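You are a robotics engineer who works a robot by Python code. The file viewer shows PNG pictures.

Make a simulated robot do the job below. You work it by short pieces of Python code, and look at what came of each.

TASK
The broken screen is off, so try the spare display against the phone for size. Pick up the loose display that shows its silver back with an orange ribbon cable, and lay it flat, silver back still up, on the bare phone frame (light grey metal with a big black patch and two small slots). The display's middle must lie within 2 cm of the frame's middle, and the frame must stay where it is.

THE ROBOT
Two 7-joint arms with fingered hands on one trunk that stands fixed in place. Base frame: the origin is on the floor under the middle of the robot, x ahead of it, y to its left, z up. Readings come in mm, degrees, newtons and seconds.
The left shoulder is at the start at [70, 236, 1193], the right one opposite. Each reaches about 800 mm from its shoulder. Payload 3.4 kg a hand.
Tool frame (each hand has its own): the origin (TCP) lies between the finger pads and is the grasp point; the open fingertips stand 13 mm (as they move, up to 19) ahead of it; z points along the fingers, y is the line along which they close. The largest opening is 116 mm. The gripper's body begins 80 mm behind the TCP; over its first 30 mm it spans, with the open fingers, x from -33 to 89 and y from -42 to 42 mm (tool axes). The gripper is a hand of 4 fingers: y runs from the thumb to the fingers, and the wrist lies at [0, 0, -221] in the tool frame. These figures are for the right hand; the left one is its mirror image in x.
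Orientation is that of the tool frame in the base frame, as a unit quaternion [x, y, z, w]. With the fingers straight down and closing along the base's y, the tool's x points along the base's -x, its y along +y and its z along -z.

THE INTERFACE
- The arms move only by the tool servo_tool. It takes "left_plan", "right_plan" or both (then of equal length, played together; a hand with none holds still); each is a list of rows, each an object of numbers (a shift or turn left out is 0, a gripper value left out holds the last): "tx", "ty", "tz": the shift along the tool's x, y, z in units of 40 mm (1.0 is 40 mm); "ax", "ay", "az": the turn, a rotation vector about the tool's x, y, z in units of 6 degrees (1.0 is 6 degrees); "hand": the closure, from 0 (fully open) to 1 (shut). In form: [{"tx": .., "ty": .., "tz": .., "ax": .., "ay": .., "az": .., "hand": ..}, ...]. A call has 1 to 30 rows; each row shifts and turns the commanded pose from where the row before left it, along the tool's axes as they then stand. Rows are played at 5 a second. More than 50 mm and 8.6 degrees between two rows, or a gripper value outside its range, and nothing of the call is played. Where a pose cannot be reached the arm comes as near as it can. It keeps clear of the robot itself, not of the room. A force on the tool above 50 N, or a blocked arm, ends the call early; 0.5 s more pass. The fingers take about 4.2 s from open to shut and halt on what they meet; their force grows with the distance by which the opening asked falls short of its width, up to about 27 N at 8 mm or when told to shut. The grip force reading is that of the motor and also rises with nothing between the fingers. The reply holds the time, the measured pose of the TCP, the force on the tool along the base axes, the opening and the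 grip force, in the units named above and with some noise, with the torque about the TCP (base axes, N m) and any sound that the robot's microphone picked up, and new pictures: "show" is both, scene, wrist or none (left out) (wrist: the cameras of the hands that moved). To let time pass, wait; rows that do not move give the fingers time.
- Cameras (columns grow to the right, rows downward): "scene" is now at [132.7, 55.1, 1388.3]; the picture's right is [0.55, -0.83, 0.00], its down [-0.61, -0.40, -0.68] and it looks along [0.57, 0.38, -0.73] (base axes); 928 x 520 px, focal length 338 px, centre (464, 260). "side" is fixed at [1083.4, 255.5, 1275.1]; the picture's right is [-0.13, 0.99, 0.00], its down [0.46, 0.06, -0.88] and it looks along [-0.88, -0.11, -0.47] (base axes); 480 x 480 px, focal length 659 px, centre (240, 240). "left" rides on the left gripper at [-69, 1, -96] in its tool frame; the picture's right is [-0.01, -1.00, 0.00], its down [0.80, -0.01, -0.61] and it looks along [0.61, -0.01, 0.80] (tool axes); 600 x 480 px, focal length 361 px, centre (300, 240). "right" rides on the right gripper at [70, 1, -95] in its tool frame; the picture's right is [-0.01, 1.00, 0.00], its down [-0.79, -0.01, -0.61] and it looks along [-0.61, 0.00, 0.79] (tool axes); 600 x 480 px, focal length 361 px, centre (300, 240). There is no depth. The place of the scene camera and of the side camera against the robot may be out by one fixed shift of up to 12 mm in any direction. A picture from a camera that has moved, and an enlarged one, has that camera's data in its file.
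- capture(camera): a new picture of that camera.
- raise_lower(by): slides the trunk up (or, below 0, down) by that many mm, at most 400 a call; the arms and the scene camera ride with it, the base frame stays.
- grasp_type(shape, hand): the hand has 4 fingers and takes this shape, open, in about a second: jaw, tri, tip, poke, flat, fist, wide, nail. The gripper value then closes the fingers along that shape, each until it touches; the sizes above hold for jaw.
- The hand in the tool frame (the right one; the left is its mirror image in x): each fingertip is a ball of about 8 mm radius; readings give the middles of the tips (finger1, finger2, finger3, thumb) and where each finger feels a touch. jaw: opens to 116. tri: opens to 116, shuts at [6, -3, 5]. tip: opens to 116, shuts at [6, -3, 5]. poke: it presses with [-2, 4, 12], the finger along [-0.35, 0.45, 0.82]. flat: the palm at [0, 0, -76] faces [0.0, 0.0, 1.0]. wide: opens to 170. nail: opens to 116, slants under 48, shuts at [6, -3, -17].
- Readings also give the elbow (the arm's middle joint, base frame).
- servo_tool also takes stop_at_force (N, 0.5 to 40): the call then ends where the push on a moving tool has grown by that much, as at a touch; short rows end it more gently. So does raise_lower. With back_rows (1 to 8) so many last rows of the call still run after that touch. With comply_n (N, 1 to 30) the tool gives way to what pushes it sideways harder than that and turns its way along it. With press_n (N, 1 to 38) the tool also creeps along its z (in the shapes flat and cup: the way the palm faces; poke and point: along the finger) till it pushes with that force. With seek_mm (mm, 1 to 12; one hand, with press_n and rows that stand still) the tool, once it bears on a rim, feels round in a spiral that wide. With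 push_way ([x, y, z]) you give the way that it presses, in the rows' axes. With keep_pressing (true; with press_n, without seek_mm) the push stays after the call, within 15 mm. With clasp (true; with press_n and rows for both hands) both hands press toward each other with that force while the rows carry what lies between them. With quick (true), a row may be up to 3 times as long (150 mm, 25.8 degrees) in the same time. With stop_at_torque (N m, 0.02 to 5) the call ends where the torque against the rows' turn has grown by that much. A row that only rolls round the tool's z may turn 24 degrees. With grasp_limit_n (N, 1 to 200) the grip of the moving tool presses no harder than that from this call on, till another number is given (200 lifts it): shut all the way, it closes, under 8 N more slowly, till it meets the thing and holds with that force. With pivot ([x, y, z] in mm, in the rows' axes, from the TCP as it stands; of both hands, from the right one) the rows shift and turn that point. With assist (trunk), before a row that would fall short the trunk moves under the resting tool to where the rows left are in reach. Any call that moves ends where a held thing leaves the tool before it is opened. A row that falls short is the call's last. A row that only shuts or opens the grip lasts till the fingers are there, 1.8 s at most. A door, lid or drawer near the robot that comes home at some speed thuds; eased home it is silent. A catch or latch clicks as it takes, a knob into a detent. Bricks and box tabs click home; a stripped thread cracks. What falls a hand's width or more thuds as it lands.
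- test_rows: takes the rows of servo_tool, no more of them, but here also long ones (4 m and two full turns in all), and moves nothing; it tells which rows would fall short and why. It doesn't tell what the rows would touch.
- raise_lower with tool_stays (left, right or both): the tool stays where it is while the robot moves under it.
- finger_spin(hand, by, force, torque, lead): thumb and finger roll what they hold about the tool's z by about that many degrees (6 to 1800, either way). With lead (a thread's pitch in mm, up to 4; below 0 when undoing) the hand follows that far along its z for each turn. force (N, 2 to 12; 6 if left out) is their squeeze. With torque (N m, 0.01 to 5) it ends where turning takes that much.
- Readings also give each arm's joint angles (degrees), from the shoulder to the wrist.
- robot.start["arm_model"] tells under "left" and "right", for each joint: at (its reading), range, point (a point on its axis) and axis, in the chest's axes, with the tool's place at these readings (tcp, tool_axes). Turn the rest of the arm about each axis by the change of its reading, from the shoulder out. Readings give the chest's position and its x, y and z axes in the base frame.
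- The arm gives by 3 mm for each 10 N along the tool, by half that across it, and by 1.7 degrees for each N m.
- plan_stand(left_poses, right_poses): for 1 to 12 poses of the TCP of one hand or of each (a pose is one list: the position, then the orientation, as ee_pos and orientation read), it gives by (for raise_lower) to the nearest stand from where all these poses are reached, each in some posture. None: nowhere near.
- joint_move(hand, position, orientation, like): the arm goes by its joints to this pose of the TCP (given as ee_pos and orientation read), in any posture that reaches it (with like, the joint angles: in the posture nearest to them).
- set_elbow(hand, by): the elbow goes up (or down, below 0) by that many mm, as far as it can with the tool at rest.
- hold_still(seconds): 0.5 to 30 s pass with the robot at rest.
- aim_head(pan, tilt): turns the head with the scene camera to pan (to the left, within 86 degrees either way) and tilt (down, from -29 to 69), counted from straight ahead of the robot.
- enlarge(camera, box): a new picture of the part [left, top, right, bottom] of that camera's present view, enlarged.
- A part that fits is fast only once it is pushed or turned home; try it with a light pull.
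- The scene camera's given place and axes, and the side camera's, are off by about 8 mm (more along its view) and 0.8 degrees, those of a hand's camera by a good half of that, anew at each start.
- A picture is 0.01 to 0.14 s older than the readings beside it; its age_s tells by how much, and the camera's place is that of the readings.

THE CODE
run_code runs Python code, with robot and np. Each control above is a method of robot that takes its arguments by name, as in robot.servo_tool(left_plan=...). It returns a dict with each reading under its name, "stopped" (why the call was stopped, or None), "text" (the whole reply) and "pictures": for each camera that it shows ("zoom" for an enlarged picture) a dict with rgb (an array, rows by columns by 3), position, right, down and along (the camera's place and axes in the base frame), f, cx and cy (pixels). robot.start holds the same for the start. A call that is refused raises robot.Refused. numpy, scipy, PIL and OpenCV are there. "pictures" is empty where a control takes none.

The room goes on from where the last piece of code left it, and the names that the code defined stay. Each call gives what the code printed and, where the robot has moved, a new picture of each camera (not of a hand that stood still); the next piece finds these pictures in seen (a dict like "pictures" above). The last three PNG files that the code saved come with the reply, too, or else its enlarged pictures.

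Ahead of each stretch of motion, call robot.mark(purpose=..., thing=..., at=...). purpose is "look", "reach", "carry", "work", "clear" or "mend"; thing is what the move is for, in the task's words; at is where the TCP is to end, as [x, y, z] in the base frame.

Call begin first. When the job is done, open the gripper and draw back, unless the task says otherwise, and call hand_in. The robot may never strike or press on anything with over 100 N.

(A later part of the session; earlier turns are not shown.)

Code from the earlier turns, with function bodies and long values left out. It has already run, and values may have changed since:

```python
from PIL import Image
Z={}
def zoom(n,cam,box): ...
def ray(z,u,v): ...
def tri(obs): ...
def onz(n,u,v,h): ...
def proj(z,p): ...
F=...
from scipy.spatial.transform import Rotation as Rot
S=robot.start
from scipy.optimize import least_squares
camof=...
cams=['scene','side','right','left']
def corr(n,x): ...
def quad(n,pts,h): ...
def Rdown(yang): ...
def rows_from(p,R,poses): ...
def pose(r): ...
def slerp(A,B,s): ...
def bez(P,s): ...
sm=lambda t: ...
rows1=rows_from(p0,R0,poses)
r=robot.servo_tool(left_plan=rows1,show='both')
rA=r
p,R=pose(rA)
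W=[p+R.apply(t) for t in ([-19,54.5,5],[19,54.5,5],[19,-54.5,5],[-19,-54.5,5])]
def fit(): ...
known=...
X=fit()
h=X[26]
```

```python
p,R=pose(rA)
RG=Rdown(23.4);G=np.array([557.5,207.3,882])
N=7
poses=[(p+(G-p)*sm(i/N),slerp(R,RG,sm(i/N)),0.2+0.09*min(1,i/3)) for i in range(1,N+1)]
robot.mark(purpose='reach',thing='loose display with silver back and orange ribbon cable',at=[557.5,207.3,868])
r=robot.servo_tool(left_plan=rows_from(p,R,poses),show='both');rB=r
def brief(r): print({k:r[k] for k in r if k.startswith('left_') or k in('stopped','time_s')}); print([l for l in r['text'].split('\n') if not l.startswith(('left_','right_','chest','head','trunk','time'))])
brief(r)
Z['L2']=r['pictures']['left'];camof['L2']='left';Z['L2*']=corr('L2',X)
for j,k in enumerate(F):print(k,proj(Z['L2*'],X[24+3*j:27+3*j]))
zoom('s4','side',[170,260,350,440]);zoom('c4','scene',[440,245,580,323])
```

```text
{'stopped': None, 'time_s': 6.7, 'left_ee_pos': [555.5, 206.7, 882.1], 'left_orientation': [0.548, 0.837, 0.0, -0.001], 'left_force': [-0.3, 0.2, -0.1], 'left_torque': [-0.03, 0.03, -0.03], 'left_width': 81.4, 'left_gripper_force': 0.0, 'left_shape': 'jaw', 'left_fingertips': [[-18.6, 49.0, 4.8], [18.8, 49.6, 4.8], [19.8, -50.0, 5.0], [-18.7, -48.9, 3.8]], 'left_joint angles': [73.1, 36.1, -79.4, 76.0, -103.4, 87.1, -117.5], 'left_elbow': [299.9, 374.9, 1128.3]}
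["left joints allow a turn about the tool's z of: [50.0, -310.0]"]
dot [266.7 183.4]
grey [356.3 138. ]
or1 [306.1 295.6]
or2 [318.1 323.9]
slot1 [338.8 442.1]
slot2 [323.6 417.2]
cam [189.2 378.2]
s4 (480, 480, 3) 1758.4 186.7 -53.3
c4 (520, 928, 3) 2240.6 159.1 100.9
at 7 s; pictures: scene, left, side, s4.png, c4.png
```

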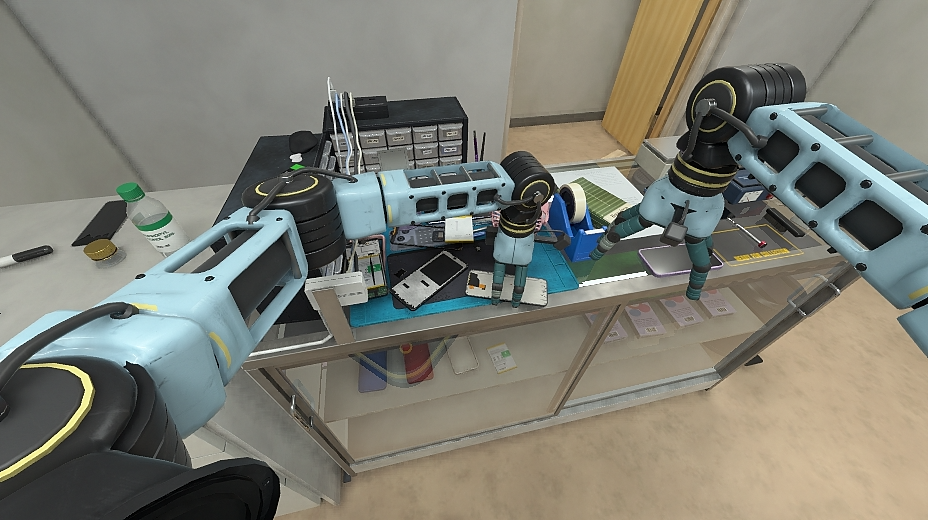

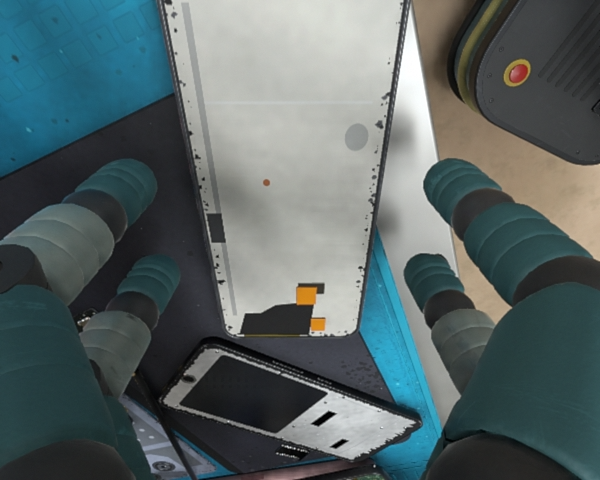

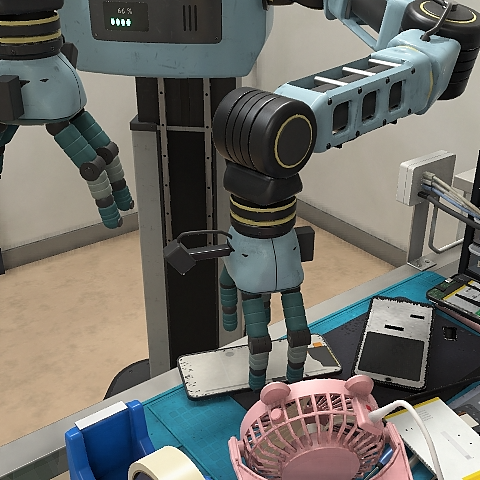

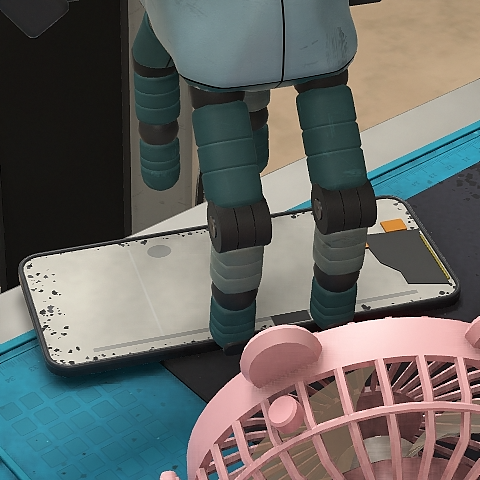

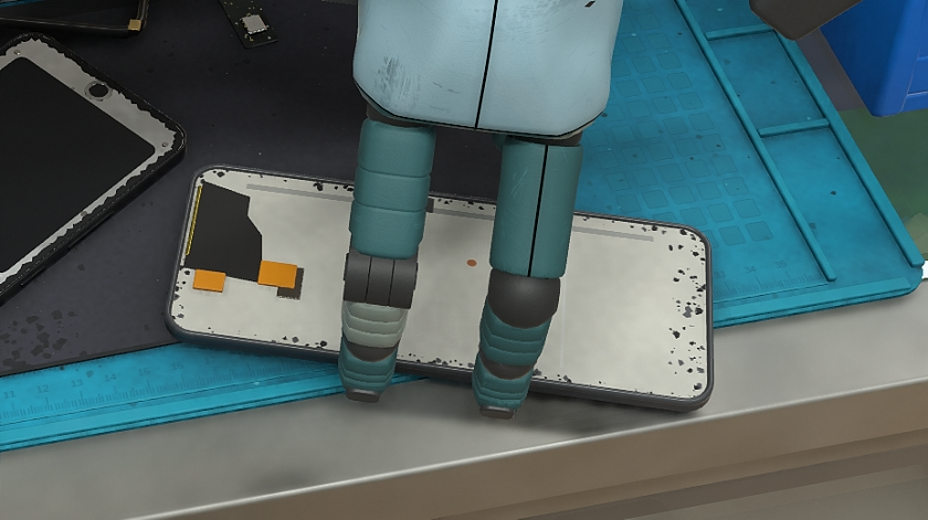

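```python
p,R=pose(rB)
dz=np.cumsum([3.5,3.5,2.5,1.5,1,1,1,1,1,1,1,1])
poses=[(p+np.array([1.5,0.5,0])*min(1,(i+1)/3)-[0,0,d],R,None) for i,d in enumerate(dz)]
r=robot.servo_tool(left_plan=rows_from(p,R,poses),stop_at_force=2.5,show='both');rC=r
brief(r)
zoom('c5','scene',[440,245,580,323])
```

```text
{'stopped': "stopped in row 12 (left hand): the force on the tool changed by as much as was asked; the commanded pose now lies on the row's line, as far along as the tool got", 'time_s': 9.7, 'left_ee_pos': [556.7, 206.9, 868.0], 'left_orientation': [0.548, 0.837, 0.0, -0.001], 'left_force': [-0.3, 0.1, 0.8], 'left_torque': [0.02, -0.02, -0.01], 'left_width': 81.4, 'left_gripper_force': 0.0, 'left_shape': 'jaw', 'left_fingertips': [[-18.6, 49.0, 4.8], [18.8, 49.6, 4.8], [19.8, -50.0, 5.0], [-18.7, -48.9, 3.8]], 'left_touch': [None, [17.3, 52.7, 13.4], None, None], 'left_joint angles': [71.9, 35.3, -80.0, 74.4, -104.2, 85.3, -118.1], 'left_elbow': [298.1, 372.1, 1120.8]}
["left joints allow a turn about the tool's z of: [50.0, -310.0]", "stopped in row 12 (left hand): the force on the tool changed by as much as was asked; the commanded pose now lies on the row's line, as far along as the tool got"]
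c5 (520, 928, 3) 2240.6 159.1 100.9
at 10 s; pictures: scene, left, side, c5.png
```

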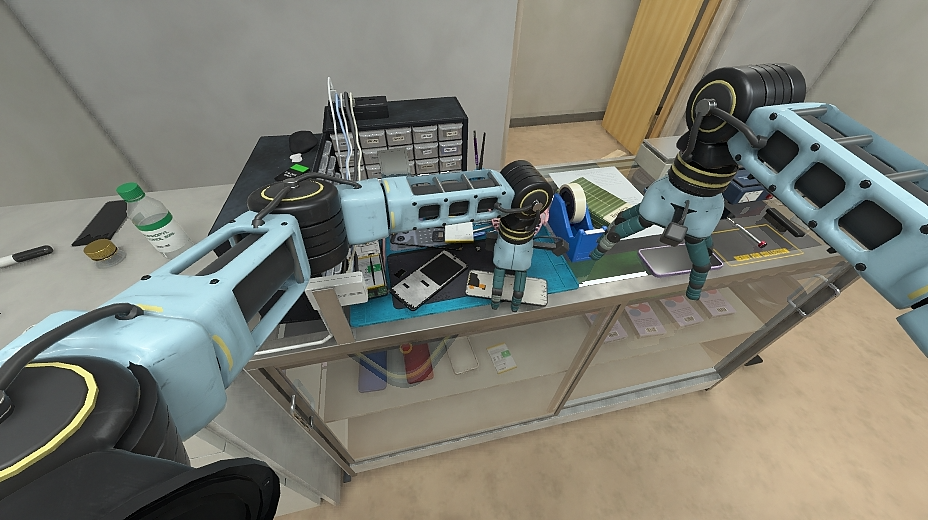

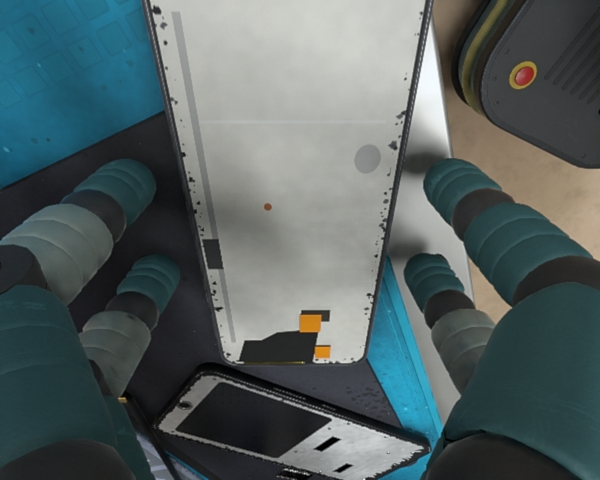

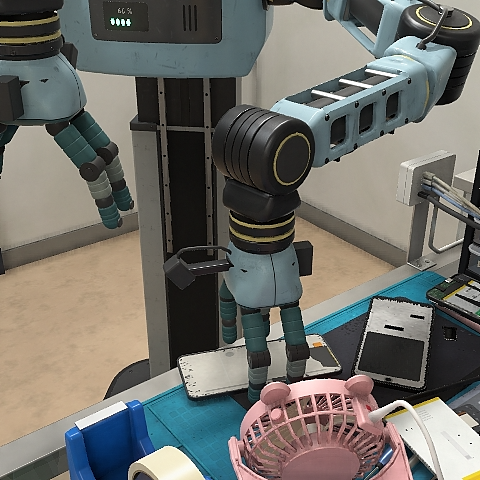

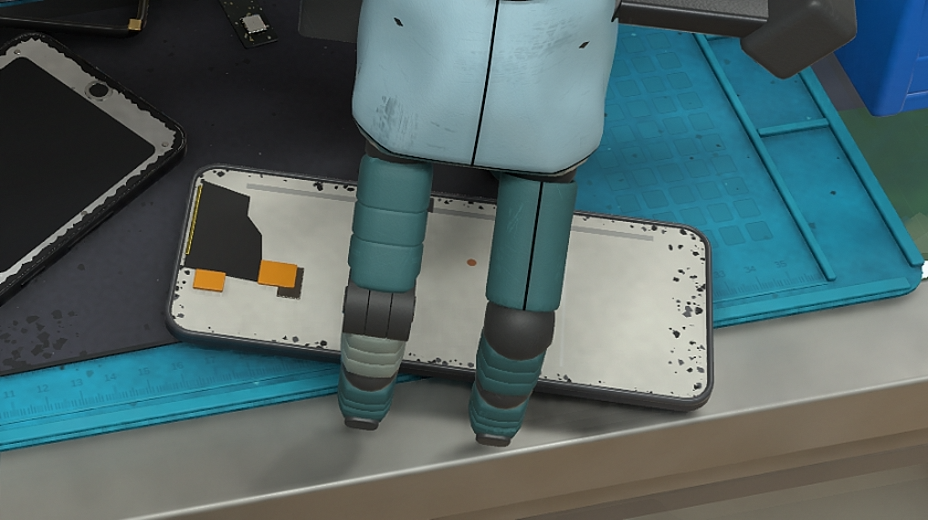

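```python
r=robot.servo_tool(left_plan=[{'hand':0.38},{'hand':0.52},{},{}],grasp_limit_n=7,show='both');rD=r
brief(r)
zoom('c6','scene',[440,245,580,323])
```

```text
{'stopped': None, 'time_s': 11.6, 'left_ee_pos': [557.0, 206.0, 871.1], 'left_orientation': [0.549, 0.836, 0.0, 0.0], 'left_force': [1.2, 0.0, 5.9], 'left_mean force': [0.74, 0.51, 4.05], 'left_torque': [-0.04, -0.04, -0.01], 'left_width': 51.8, 'left_gripper_force': 0.9, 'left_shape': 'jaw', 'left_fingertips': [[-19.4, 34.7, 3.9], [19.3, 35.1, 4.4], [18.6, -33.2, 3.7], [-19.1, -34.3, 4.4]], 'left_touch': [[-18.3, 31.2, 10.3], [19.2, 32.5, 9.6], [18.4, -33.6, 11.8], [-19.1, -34.2, 11.8]], 'left_joint angles': [72.2, 35.3, -79.9, 74.2, -104.0, 85.6, -118.3], 'left_elbow': [296.5, 372.2, 1122.8]}
["left joints allow a turn about the tool's z of: [50.0, -310.0]"]
c6 (520, 928, 3) 2240.6 159.1 100.9
at 12 s; pictures: scene, left, side, c6.png
```

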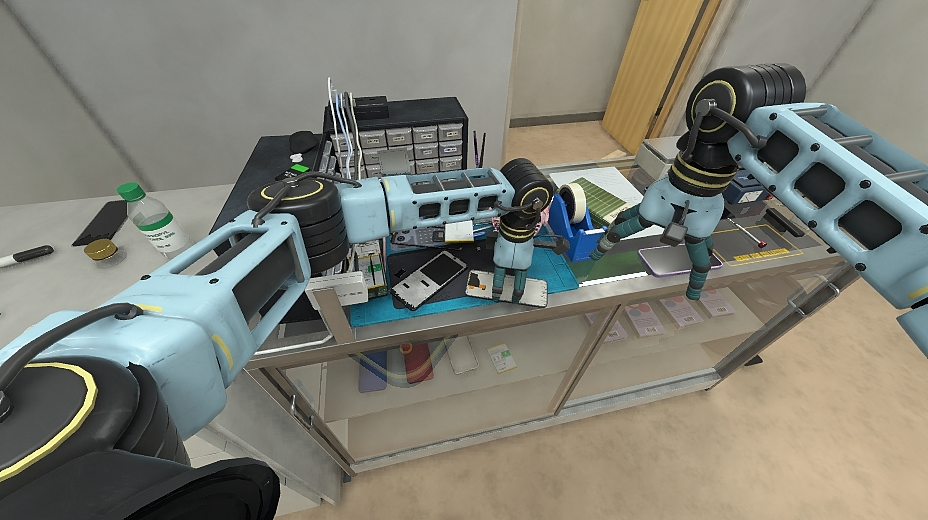

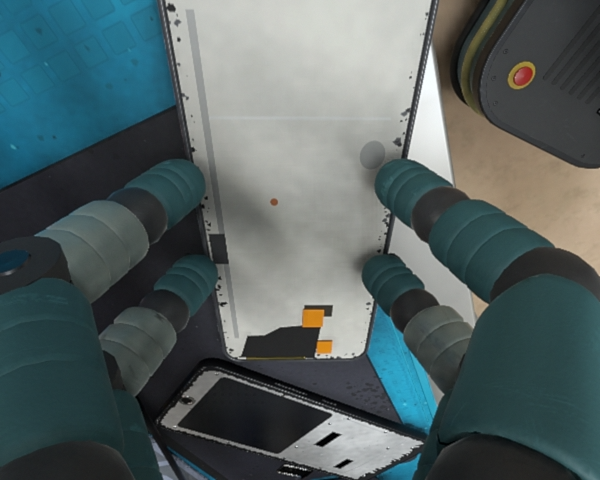

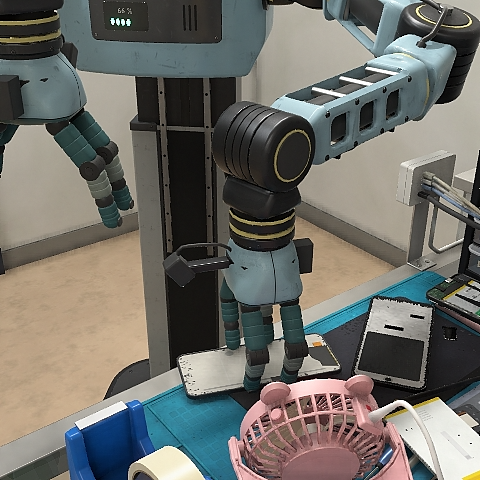

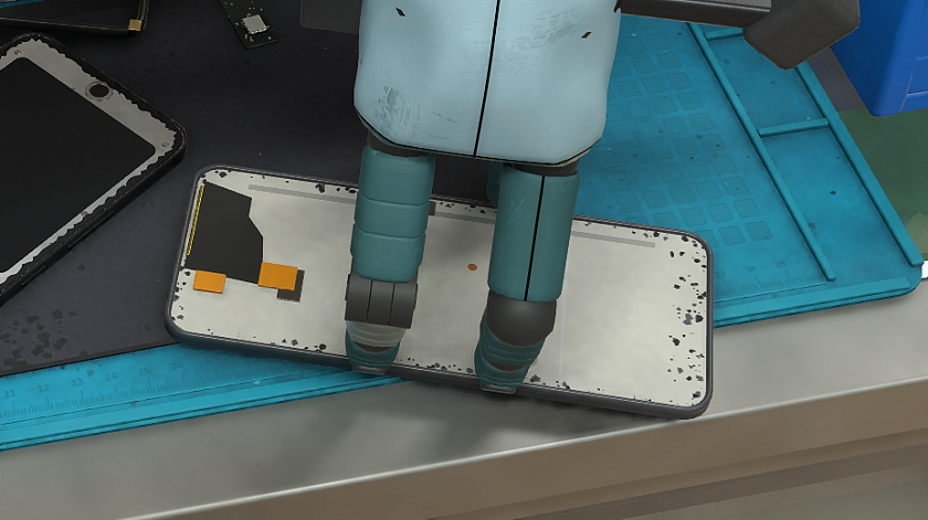

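```python
zoom('s7','side',[170,340,250,420]);zoom('r7','right',[420,0,600,144]);zoom('l7','left',[300,130,480,274])
```

```text
s7 (480, 480, 3) 3956.4 420.0 -600.0
r7 (480, 600, 3) 1203.4 -400.0 800.0
l7 (480, 600, 3) 1203.4 0.0 366.7
at 12 s; pictures: s7.png, r7.png, l7.png
```

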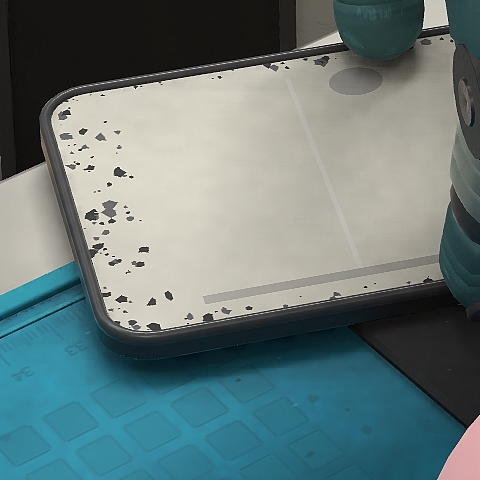

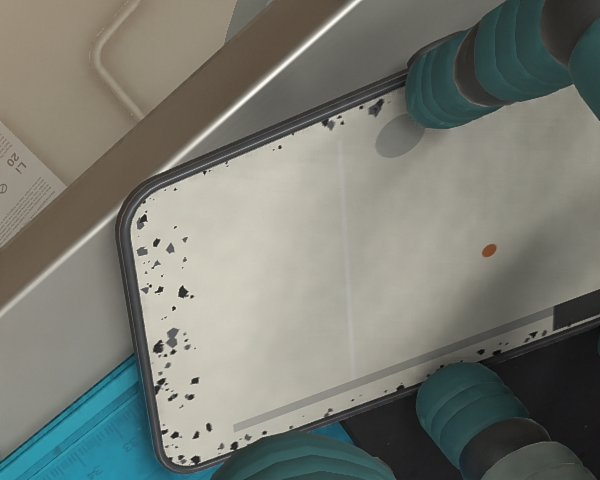

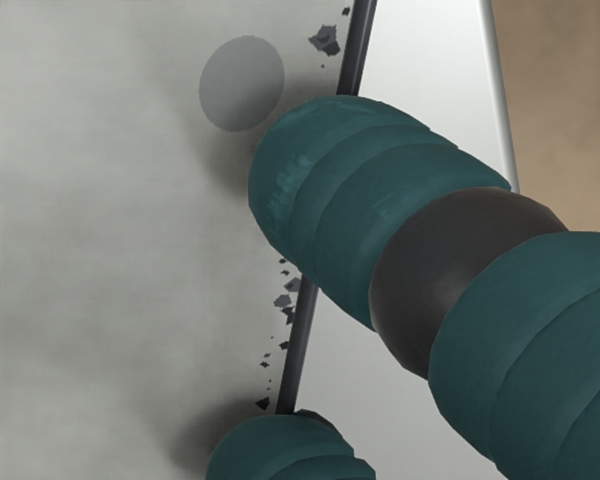

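```python
import cv2
def ortho(n,h,c=(557.5,207.3),ang=113.4,ext=(110,70),s=4):
    z=Z[n];a=np.radians(ang);ex=np.array([np.cos(a),np.sin(a),0]);ey=np.array([np.sin(a),-np.cos(a),0])
    u=np.arange(-ext[0],ext[0],1/s);v=np.arange(-ext[1],ext[1],1/s)
    U,V=np.meshgrid(u,v);P=np.array([c[0],c[1],h])+U[...,None]*ex+V[...,None]*ey
    q=P-z['position'];w=q@z['along']
    mx=(z['cx']+z['f']*(q@z['right'])/w-0.5).astype('f4');my=(z['cy']+z['f']*(q@z['down'])/w-0.5).astype('f4')
    im=cv2.remap(z['rgb'],mx,my,cv2.INTER_LINEAR)
    for x in range(-100,101,20):
        for y in range(-60,61,20):
            cv2.circle(im,(int((x+ext[0])*s),int((y+ext[1])*s)),3 if x==y==0 else 1,(255,0,0),-1)
    return im
for n in ('a*','sd*','L1d*'): Image.fromarray(ortho(n,855)).save('o_'+n[:-1]+'.png')
```

```text
at 12 s; pictures: o_a.png, o_sd.png, o_L1d.png
```

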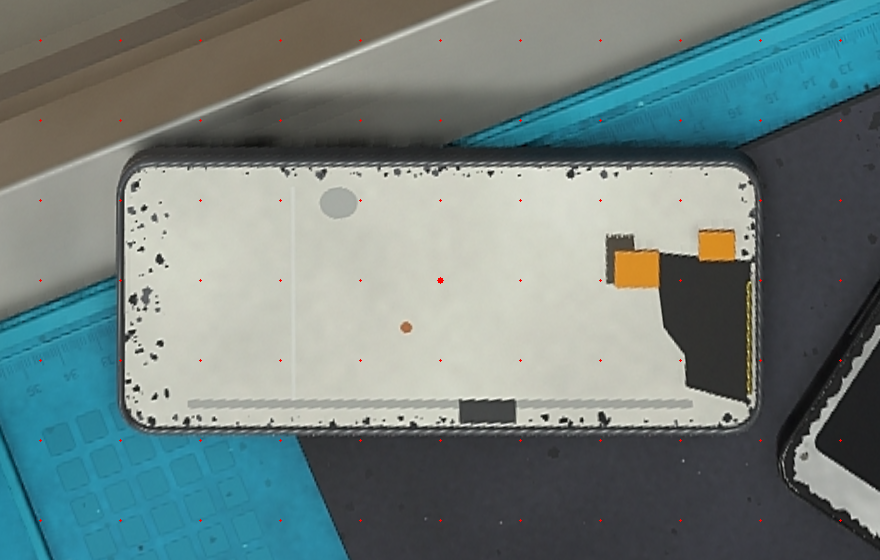

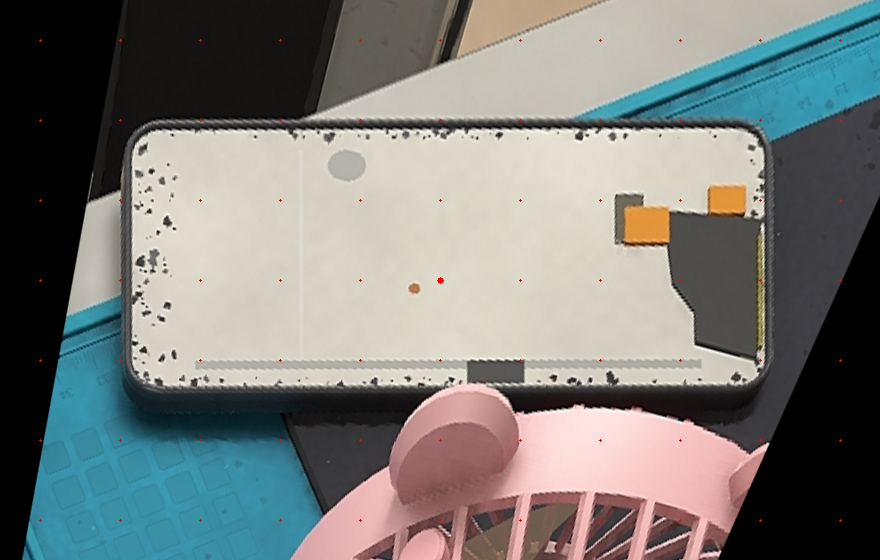

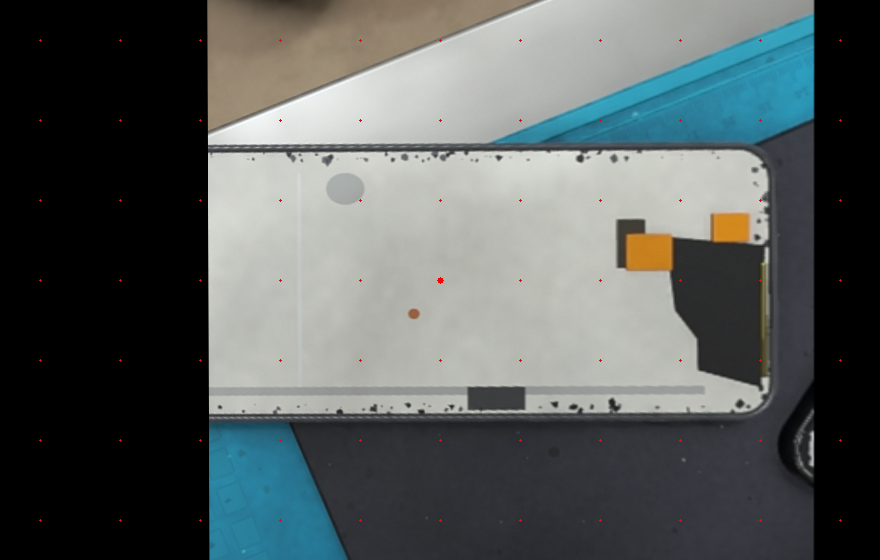

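```python
r=robot.servo_tool(left_plan=[{'hand':0.67},{},{},{}],grasp_limit_n=7,show='both');rE=r
brief(r)
zoom('c8','scene',[480,275,540,309]);zoom('r8','right',[500,0,600,144]);zoom('s8','side',[220,310,310,400])
```

```text
{'stopped': None, 'time_s': 12.5, 'left_ee_pos': [556.2, 206.9, 872.5], 'left_orientation': [0.549, 0.836, 0.0, 0.0], 'left_force': [-1.7, -1.3, 8.0], 'left_mean force': [-0.9, -0.43, 7.57], 'left_torque': [0.04, -0.02, -0.1], 'left_width': 48.6, 'left_gripper_force': 6.7, 'left_shape': 'jaw', 'left_fingertips': [[-19.5, 30.9, 3.7], [18.2, 30.9, 3.6], [18.4, -32.4, 3.8], [-19.2, -32.3, 3.9]], 'left_touch': [[-15.7, 33.1, 11.8], [20.7, 32.4, 12.6], [16.3, -34.5, 13.2], [-20.9, -33.5, 13.1]], 'left_joint angles': [72.2, 35.3, -79.9, 74.3, -104.0, 85.6, -118.3], 'left_elbow': [296.5, 372.2, 1122.8]}
["left joints allow a turn about the tool's z of: [50.0, -310.0]"]
c8 (520, 928, 3) 5169.7 -239.5 -229.4
r8 (480, 600, 3) 1203.4 -400.0 800.0
s8 (480, 480, 3) 3516.8 106.7 -373.3
at 13 s; pictures: scene, left, side, c8.png, r8.png, s8.png
```

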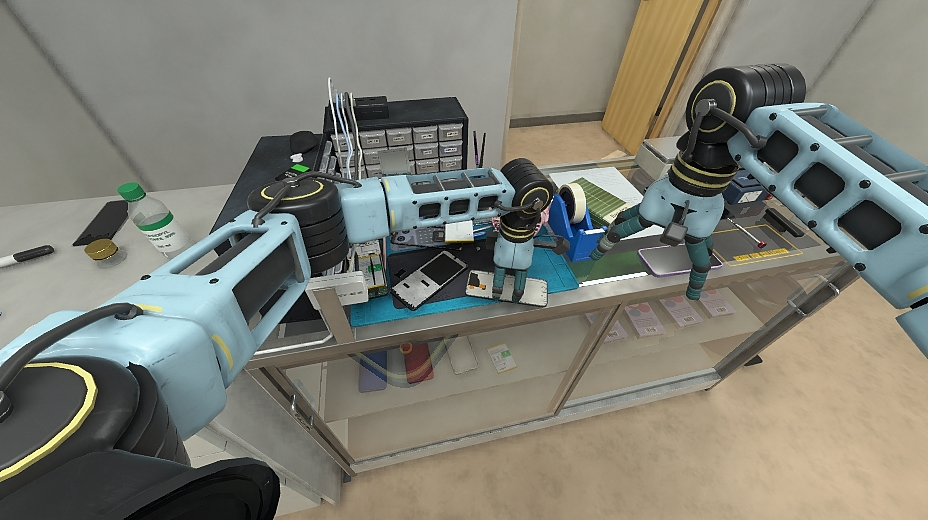

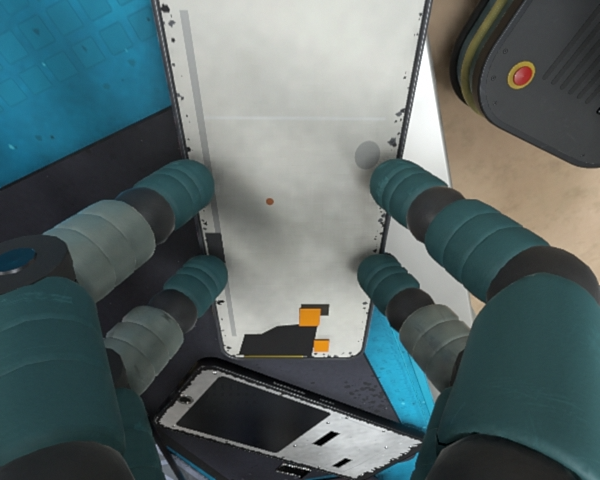

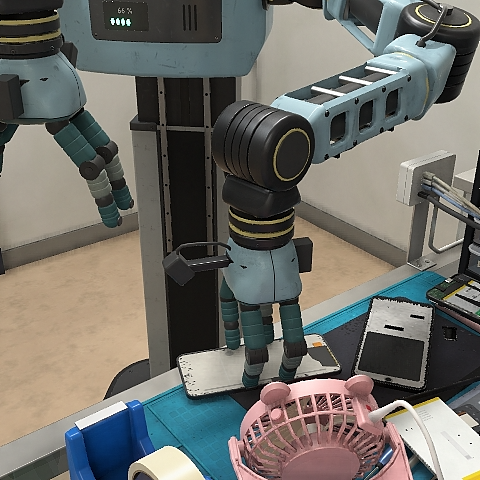

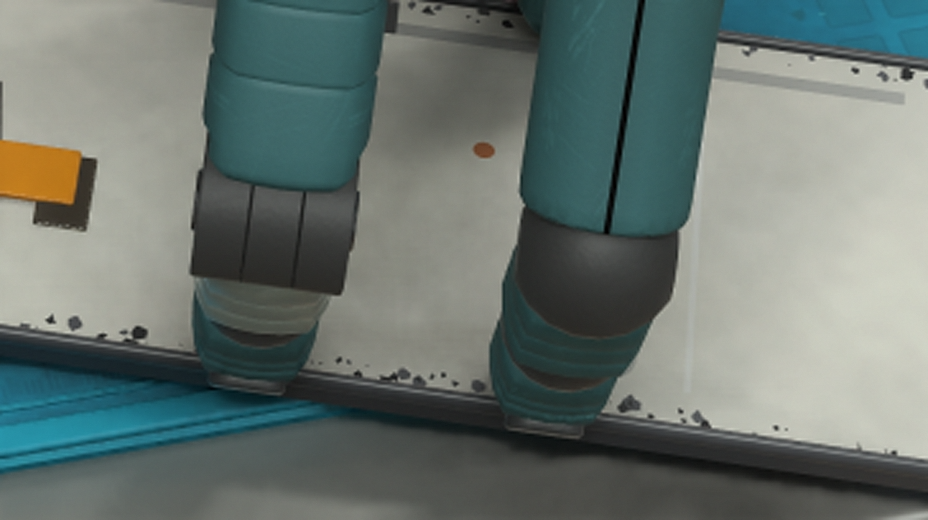

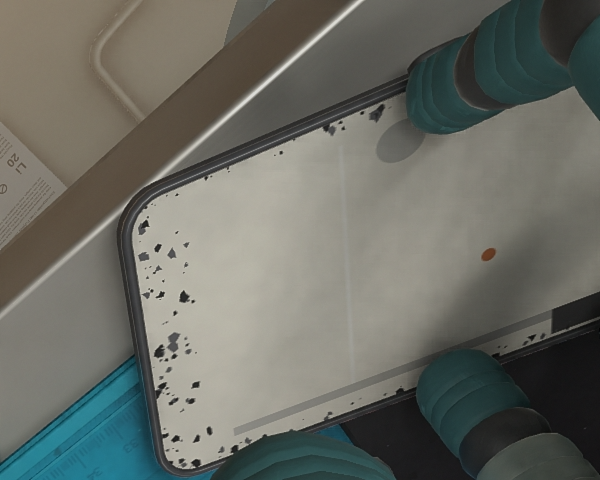

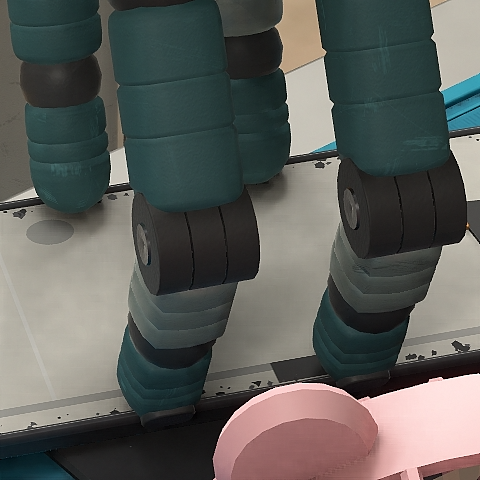

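```python
robot.mark(purpose='carry',thing='loose display onto the bare phone frame',at=[493.5,349,878])
r=robot.servo_tool(left_plan=[{'tz':-d/40} for d in (1.5,2,2,2,2,1.5)],show='both');rF=r
brief(r)
zoom('c9','scene',[440,245,580,323]);zoom('s9','side',[170,260,350,440])
```

```text
{'stopped': None, 'time_s': 14.3, 'left_ee_pos': [557.7, 207.1, 878.1], 'left_orientation': [0.548, 0.837, 0.0, -0.001], 'left_force': [-0.3, -0.5, -0.3], 'left_torque': [0.02, 0.02, 0.02], 'left_width': 48.0, 'left_gripper_force': 6.3, 'left_shape': 'jaw', 'left_fingertips': [[-19.5, 30.9, 3.7], [18.2, 30.9, 3.6], [18.4, -32.4, 3.8], [-19.2, -32.3, 3.9]], 'left_touch': [[-17.6, 33.0, 13.0], [19.8, 32.9, 13.2], [17.1, -33.3, 13.8], [-19.8, -34.5, 12.5]], 'left_joint angles': [72.8, 35.5, -79.6, 74.8, -103.6, 86.5, -118.0], 'left_elbow': [298.9, 373.5, 1129.0]}
["left joints allow a turn about the tool's z of: [50.0, -310.0]"]
c9 (520, 928, 3) 2240.6 159.1 100.9
s9 (480, 480, 3) 1758.4 186.7 -53.3
at 14 s; pictures: scene, left, side, c9.png, s9.png
```

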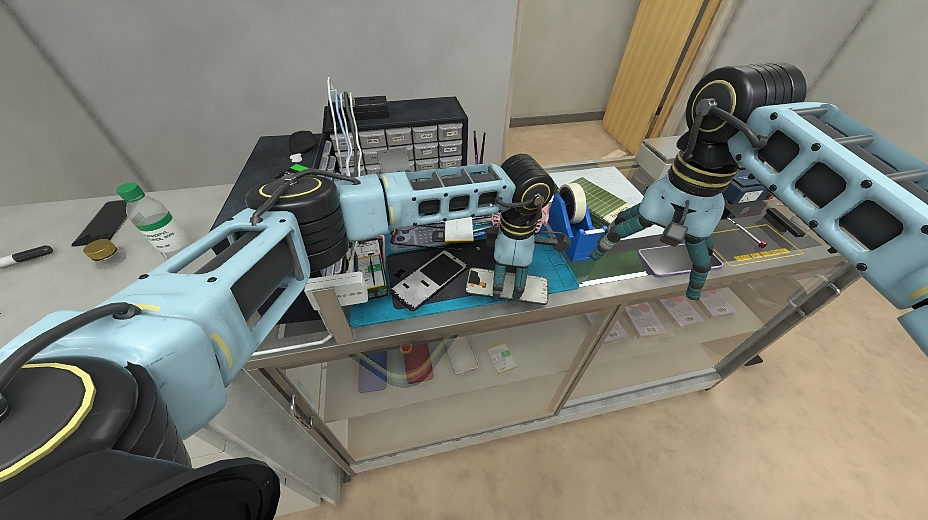

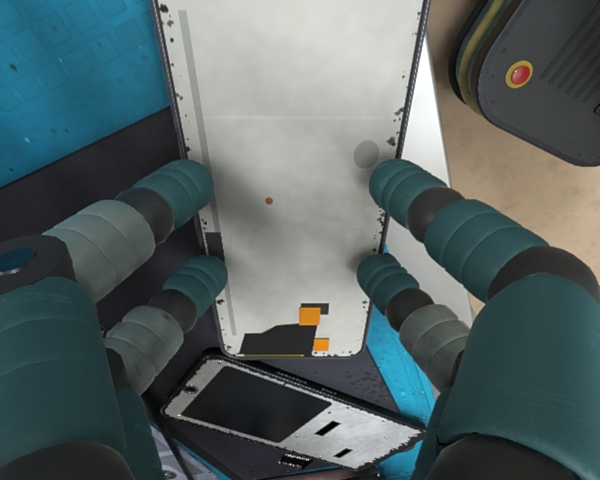

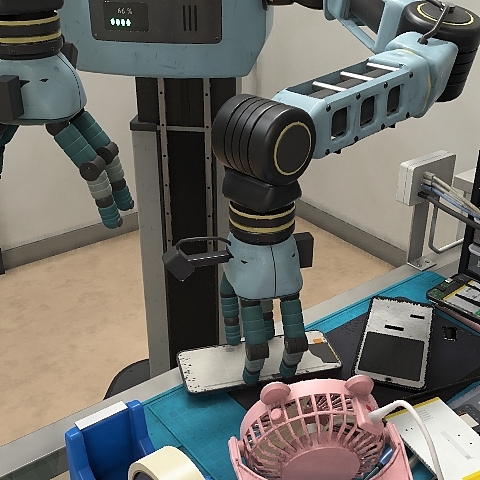

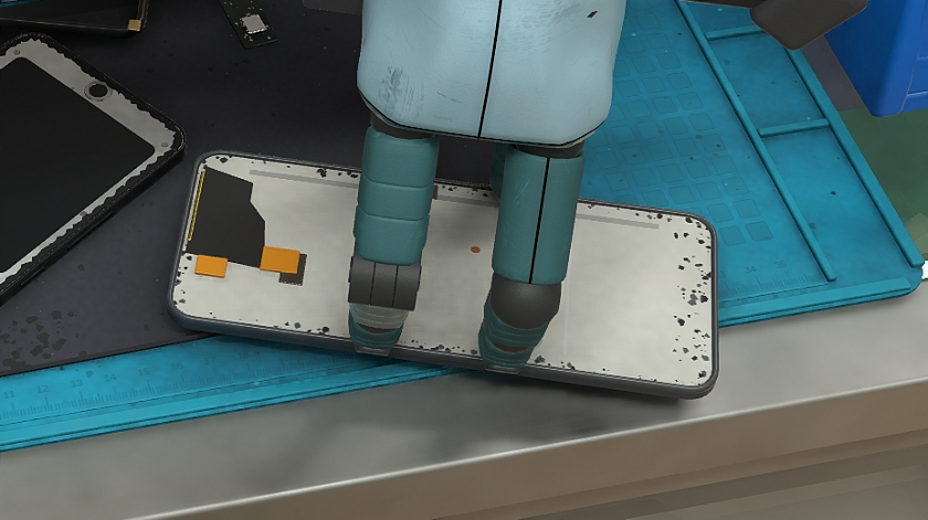

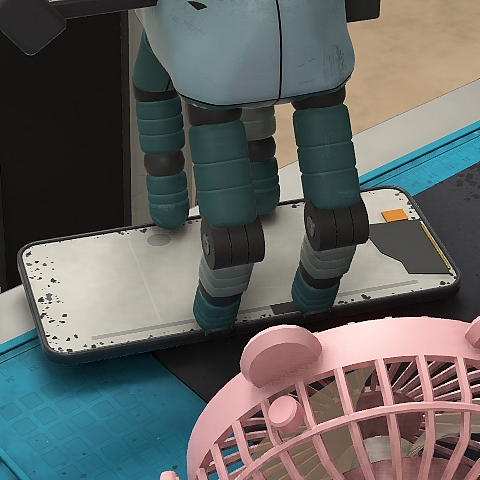

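```python
zoom('k','scene',[190,60,480,340])
b=onz('left0*',185,62,850);print('cab front bottom corner',b)
b2=onz('scene0*',270,325,850);print('cab back bottom',b2)
for h in (1040,1060,1080,1100): print(h,onz('scene0*',208,240,h),proj(Z['scene0*'],[b[0],b[1],h]))
im=Image.fromarray(S['pictures']['scene']['rgb']).crop((190,60,480,340)).resize((870,840),Image.LANCZOS);im.save('k0.png')
p,R=pose(rF)
T=np.array([493.5,349,885.]);RT=Rdown(80.1)
N=18
poses=[]
for i in range(1,N+1):
    s=sm(i/N);q=bez([p,p+[0,0,22],T+[0,0,14],T],i/N)
    poses.append((q,slerp(R,RT,s),None))
print(np.array([q for q,_,_ in poses]))
rows2=rows_from(p,R,poses)
print(robot.test_rows(left_plan=rows2)['text'])
```

```text
k (520, 928, 3) 627.7 703.6 371.4
cab front bottom corner [328.4 439.6 850. ]
cab back bottom [248.7 529.9 850. ]
1040 [ 254.8  560.7 1040. ] [305.4 242.7]
1060 [ 248.6  531.3 1060. ] [300.8 232.3]
1080 [ 242.4  501.9 1080. ] [295.9 221.4]
1100 [ 236.1  472.4 1100. ] [290.7 209.7]
[[557.1 208.4 881.6]
 [555.5 212.  884.6]
 [552.9 217.6 887.2]
 [549.6 225.  889.5]
 [545.6 233.9 891.3]
 [541.1 243.9 892.8]
 [536.1 254.8 893.9]
 [530.9 266.3 894.6]
 [525.6 278.  895. ]
 [520.3 289.8 895.1]
 [515.1 301.3 894.9]
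 [510.1 312.2 894.3]
 [505.6 322.2 893.5]
 [501.6 331.1 892.3]
 [498.3 338.5 890.9]
 [495.7 344.1 889.2]
 [494.1 347.7 887.2]
 [493.5 349.  885. ]]
every row is in reach
left fingertips at the last pose, as now bent (base frame): [[518.0, 377.0, 881.0], [480.0, 384.0, 880.0], [469.0, 322.0, 881.0], [506.0, 315.0, 881.0]]
at 14 s; pictures: scene, side, k.png, k0.png
```

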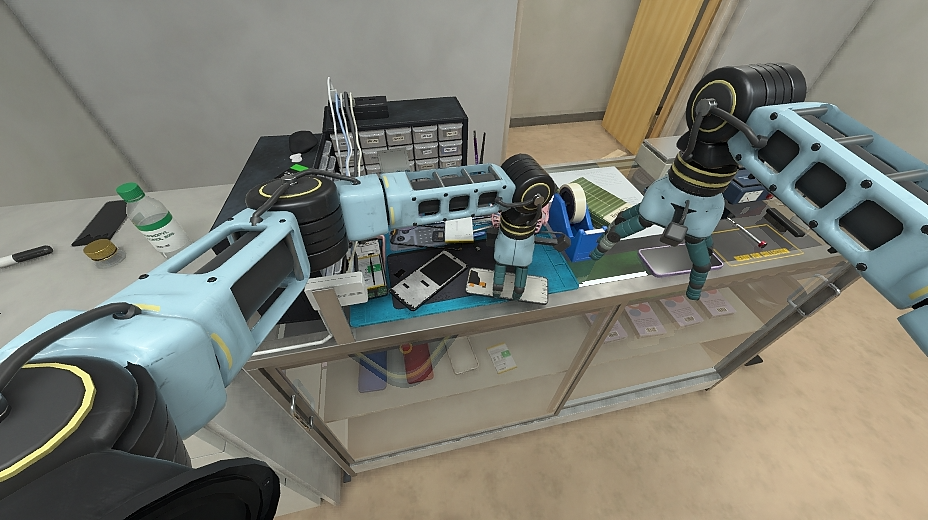

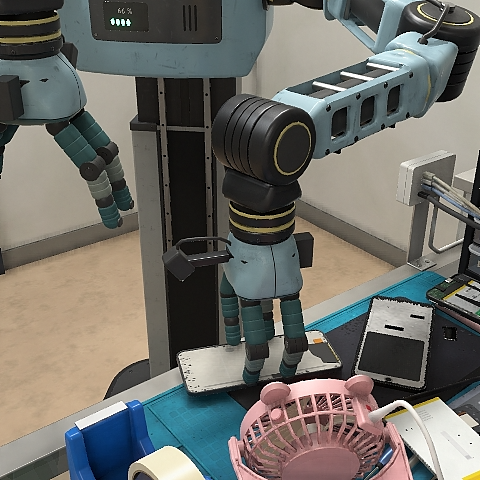

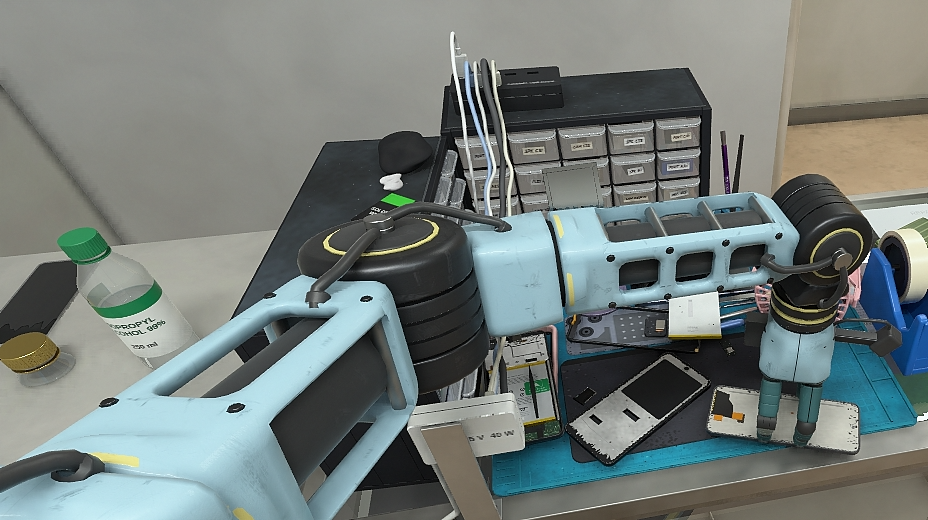

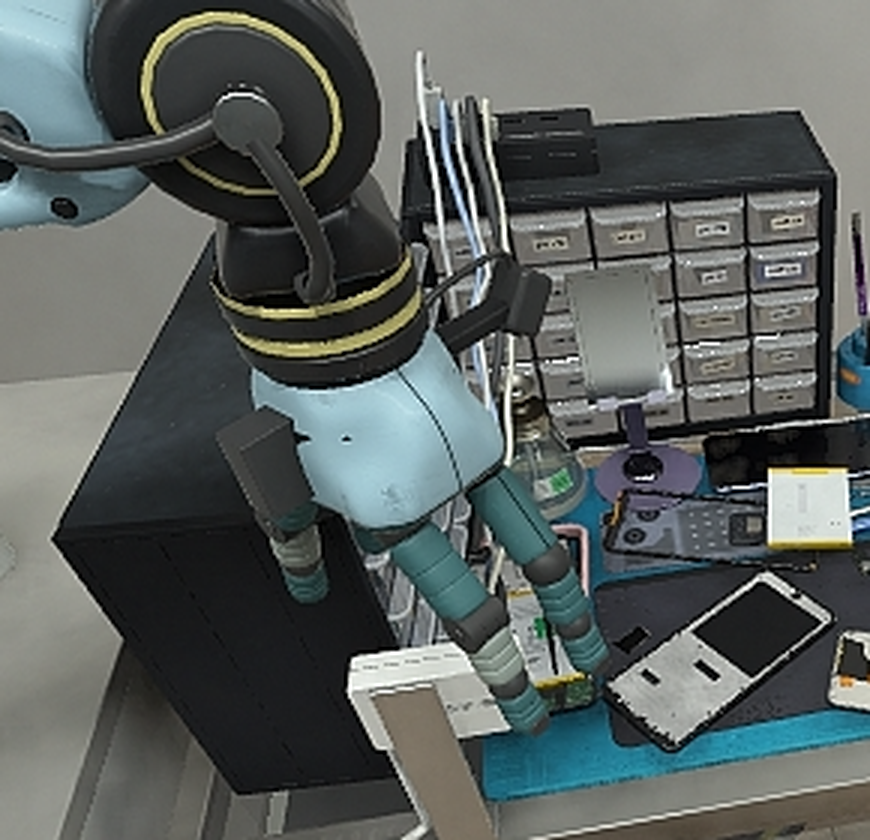

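```python
r=robot.set_elbow(hand='left',by=65);brief(r)
if r['stopped'] is None and r['left_gripper_force']>4 and r['left_width']>45 and r['left_elbow'][2]>1165:
    p,R=pose(r)
    poses=[(bez([p,p+[0,0,22],T+[0,0,14],T],i/N),slerp(R,RT,sm(i/N)),None) for i in range(1,N+1)]
    rows2=rows_from(p,R,poses)
    r=robot.servo_tool(left_plan=rows2[:10]);brief(r)
    if r['stopped'] is None and r['left_gripper_force']>4 and r['left_width']>45 and r['left_elbow'][2]>1165:
        r=robot.servo_tool(left_plan=rows2[10:],show='both');brief(r)
rG=r
zoom('c10','scene',[370,230,510,320]);zoom('s10','side',[325,260,475,410])
```

```text
{'stopped': None, 'time_s': 15.5, 'left_ee_pos': [557.8, 207.3, 877.8], 'left_orientation': [0.549, 0.836, -0.002, 0.002], 'left_force': [0.0, 0.1, -0.4], 'left_torque': [-0.04, -0.01, -0.02], 'left_width': 48.1, 'left_gripper_force': 7.5, 'left_shape': 'jaw', 'left_fingertips': [[-19.5, 30.9, 3.7], [18.2, 30.9, 3.6], [18.4, -32.4, 3.8], [-19.2, -32.3, 3.9]], 'left_touch': [[-16.9, 34.4, 12.7], [19.8, 34.0, 13.5], [16.6, -33.3, 12.9], [-20.4, -33.5, 12.8]], 'left_joint angles': [90.2, 35.0, -107.2, 75.2, -85.4, 73.2, -117.1], 'left_elbow': [307.8, 371.4, 1184.0]}
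[]
{'stopped': None, 'time_s': 18.1, 'left_ee_pos': [519.3, 289.5, 897.4], 'left_orientation': [0.292, 0.956, 0.0, 0.0], 'left_force': [-0.6, -0.1, -0.7], 'left_torque': [0.01, 0.02, -0.01], 'left_width': 48.1, 'left_gripper_force': 6.8, 'left_shape': 'jaw', 'left_fingertips': [[-19.5, 30.9, 3.7], [18.2, 30.9, 3.6], [18.4, -32.4, 3.8], [-19.2, -32.3, 3.9]], 'left_touch': [[-17.0, 34.2, 12.0], [20.8, 34.5, 12.8], [16.1, -33.3, 13.1], [-19.8, -34.0, 12.4]], 'left_joint angles': [95.8, 51.8, -110.6, 88.4, -86.0, 74.0, -88.5], 'left_elbow': [260.7, 434.3, 1201.4]}
["left joints allow a turn about the tool's z of: [80.0, -260.0]"]
{'stopped': None, 'time_s': 20.2, 'left_ee_pos': [493.4, 348.2, 885.8], 'left_orientation': [0.087, 0.996, 0.003, 0.001], 'left_force': [0.0, -0.8, 1.3], 'left_torque': [0.04, 0.11, -0.01], 'left_width': 48.1, 'left_gripper_force': 6.2, 'left_shape': 'jaw', 'left_fingertips': [[-19.5, 30.9, 3.7], [18.2, 30.9, 3.6], [18.4, -32.4, 3.8], [-19.2, -32.3, 3.9]], 'left_touch': [[-16.6, 34.6, 12.8], [19.9, 32.9, 12.6], [17.1, -34.5, 13.8], [-19.7, -34.3, 13.2]], 'left_joint angles': [95.5, 62.0, -111.6, 92.3, -88.5, 73.1, -70.3], 'left_elbow': [223.3, 465.2, 1197.6]}
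["left joints allow a turn about the tool's z of: [100.0, -240.0]"]
c10 (520, 928, 3) 1953.0 602.7 173.3
s10 (480, 480, 3) 2110.1 -272.0 -64.0
at 20 s; pictures: scene, left, side, c10.png, s10.png
```

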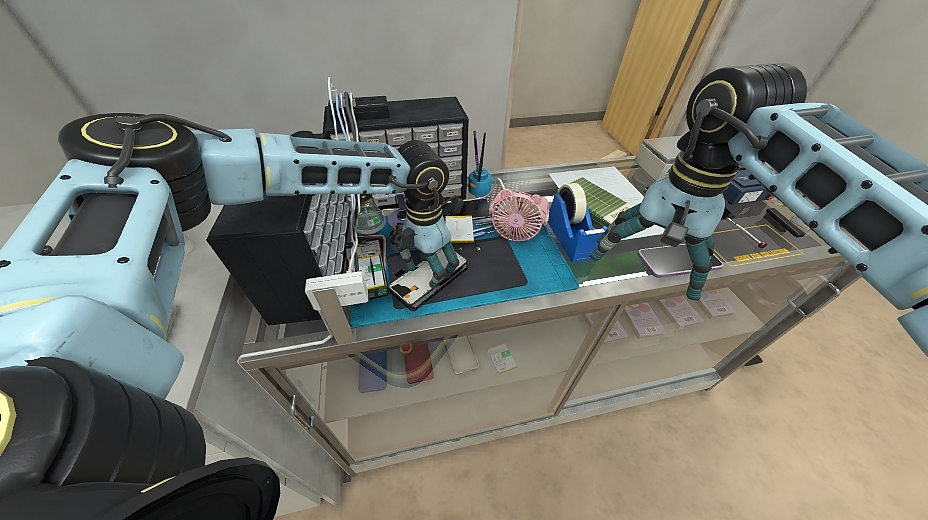

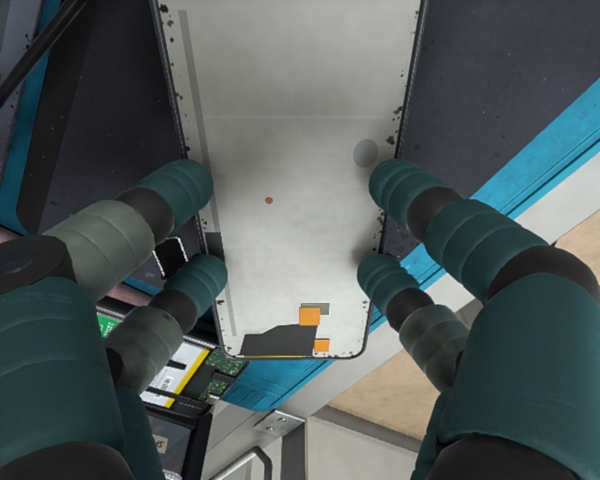

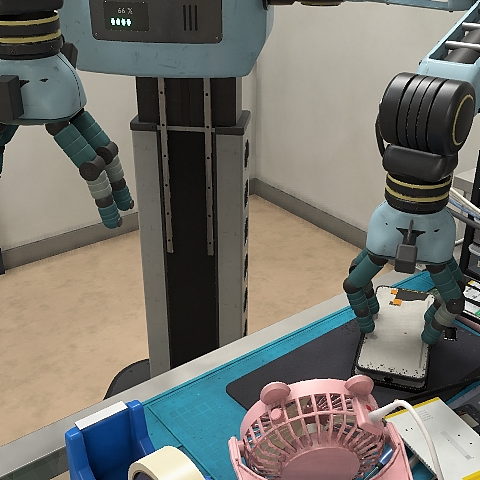

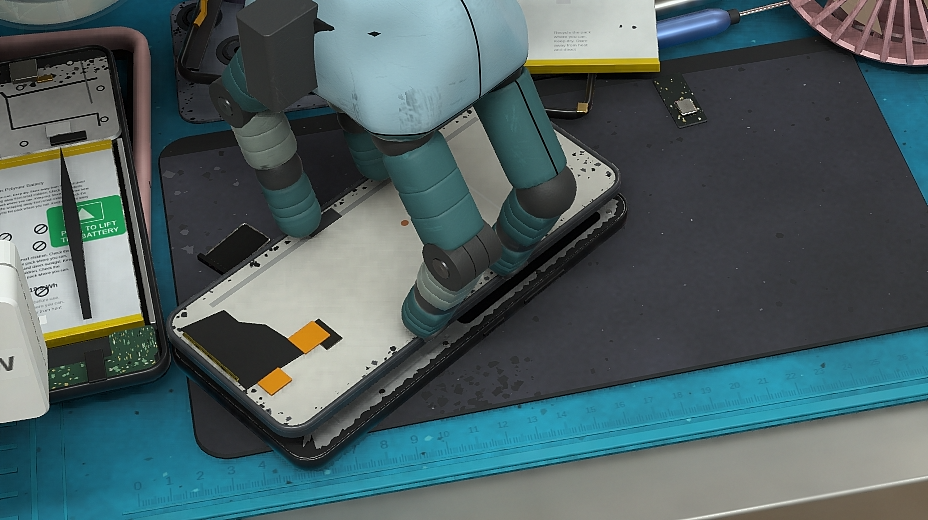

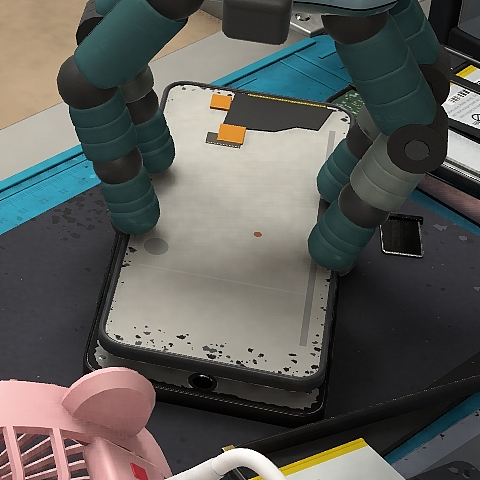

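```python
for n,c in (('c10','scene'),('s10','side')): camof[n]=c;Z[n+'*']=corr(n,X)
ref={k:X[24+3*j:27+3*j] for j,k in enumerate(F)}
def dispose(obs):
    A=np.array([ref[k] for k in obs]);B=[]
    for k,o in obs.items():
        q,e=tri(o);print(k,q,e);B.append(q)
    B=np.array(B);a=(A-A.mean(0))[:,:2];b=(B-B.mean(0))[:,:2]
    th=np.arctan2((a[:,0]*b[:,1]-a[:,1]*b[:,0]).sum(),(a*b).sum())
    m=B.mean(0)+Rot.from_rotvec([0,0,th]).apply(np.array([557.5,207.3,859.7])-A.mean(0));print('middle',m,'angle',113.4+np.degrees(th))
dispose({'dot':[('c10*',404.5,223),('s10*',257.5,234.5)],'or1':[('c10*',309,336),('s10*',232,132.5)],'or2':[('c10*',275,381),('s10*',221,101.5)]})
c=robot.capture(camera='left');print(c['text'])
```

```text
dot [503.1 356.  873.8] [0.2 0.2]
or1 [444.3 351.7 875.2] [0. 0.]
or2 [423.8 349.3 875. ] [0. 0.]
middle [493.5 349.8 874.1] angle 169.50201459427547
taken
at 20 s; pictures: none, as the robot has not moved
```

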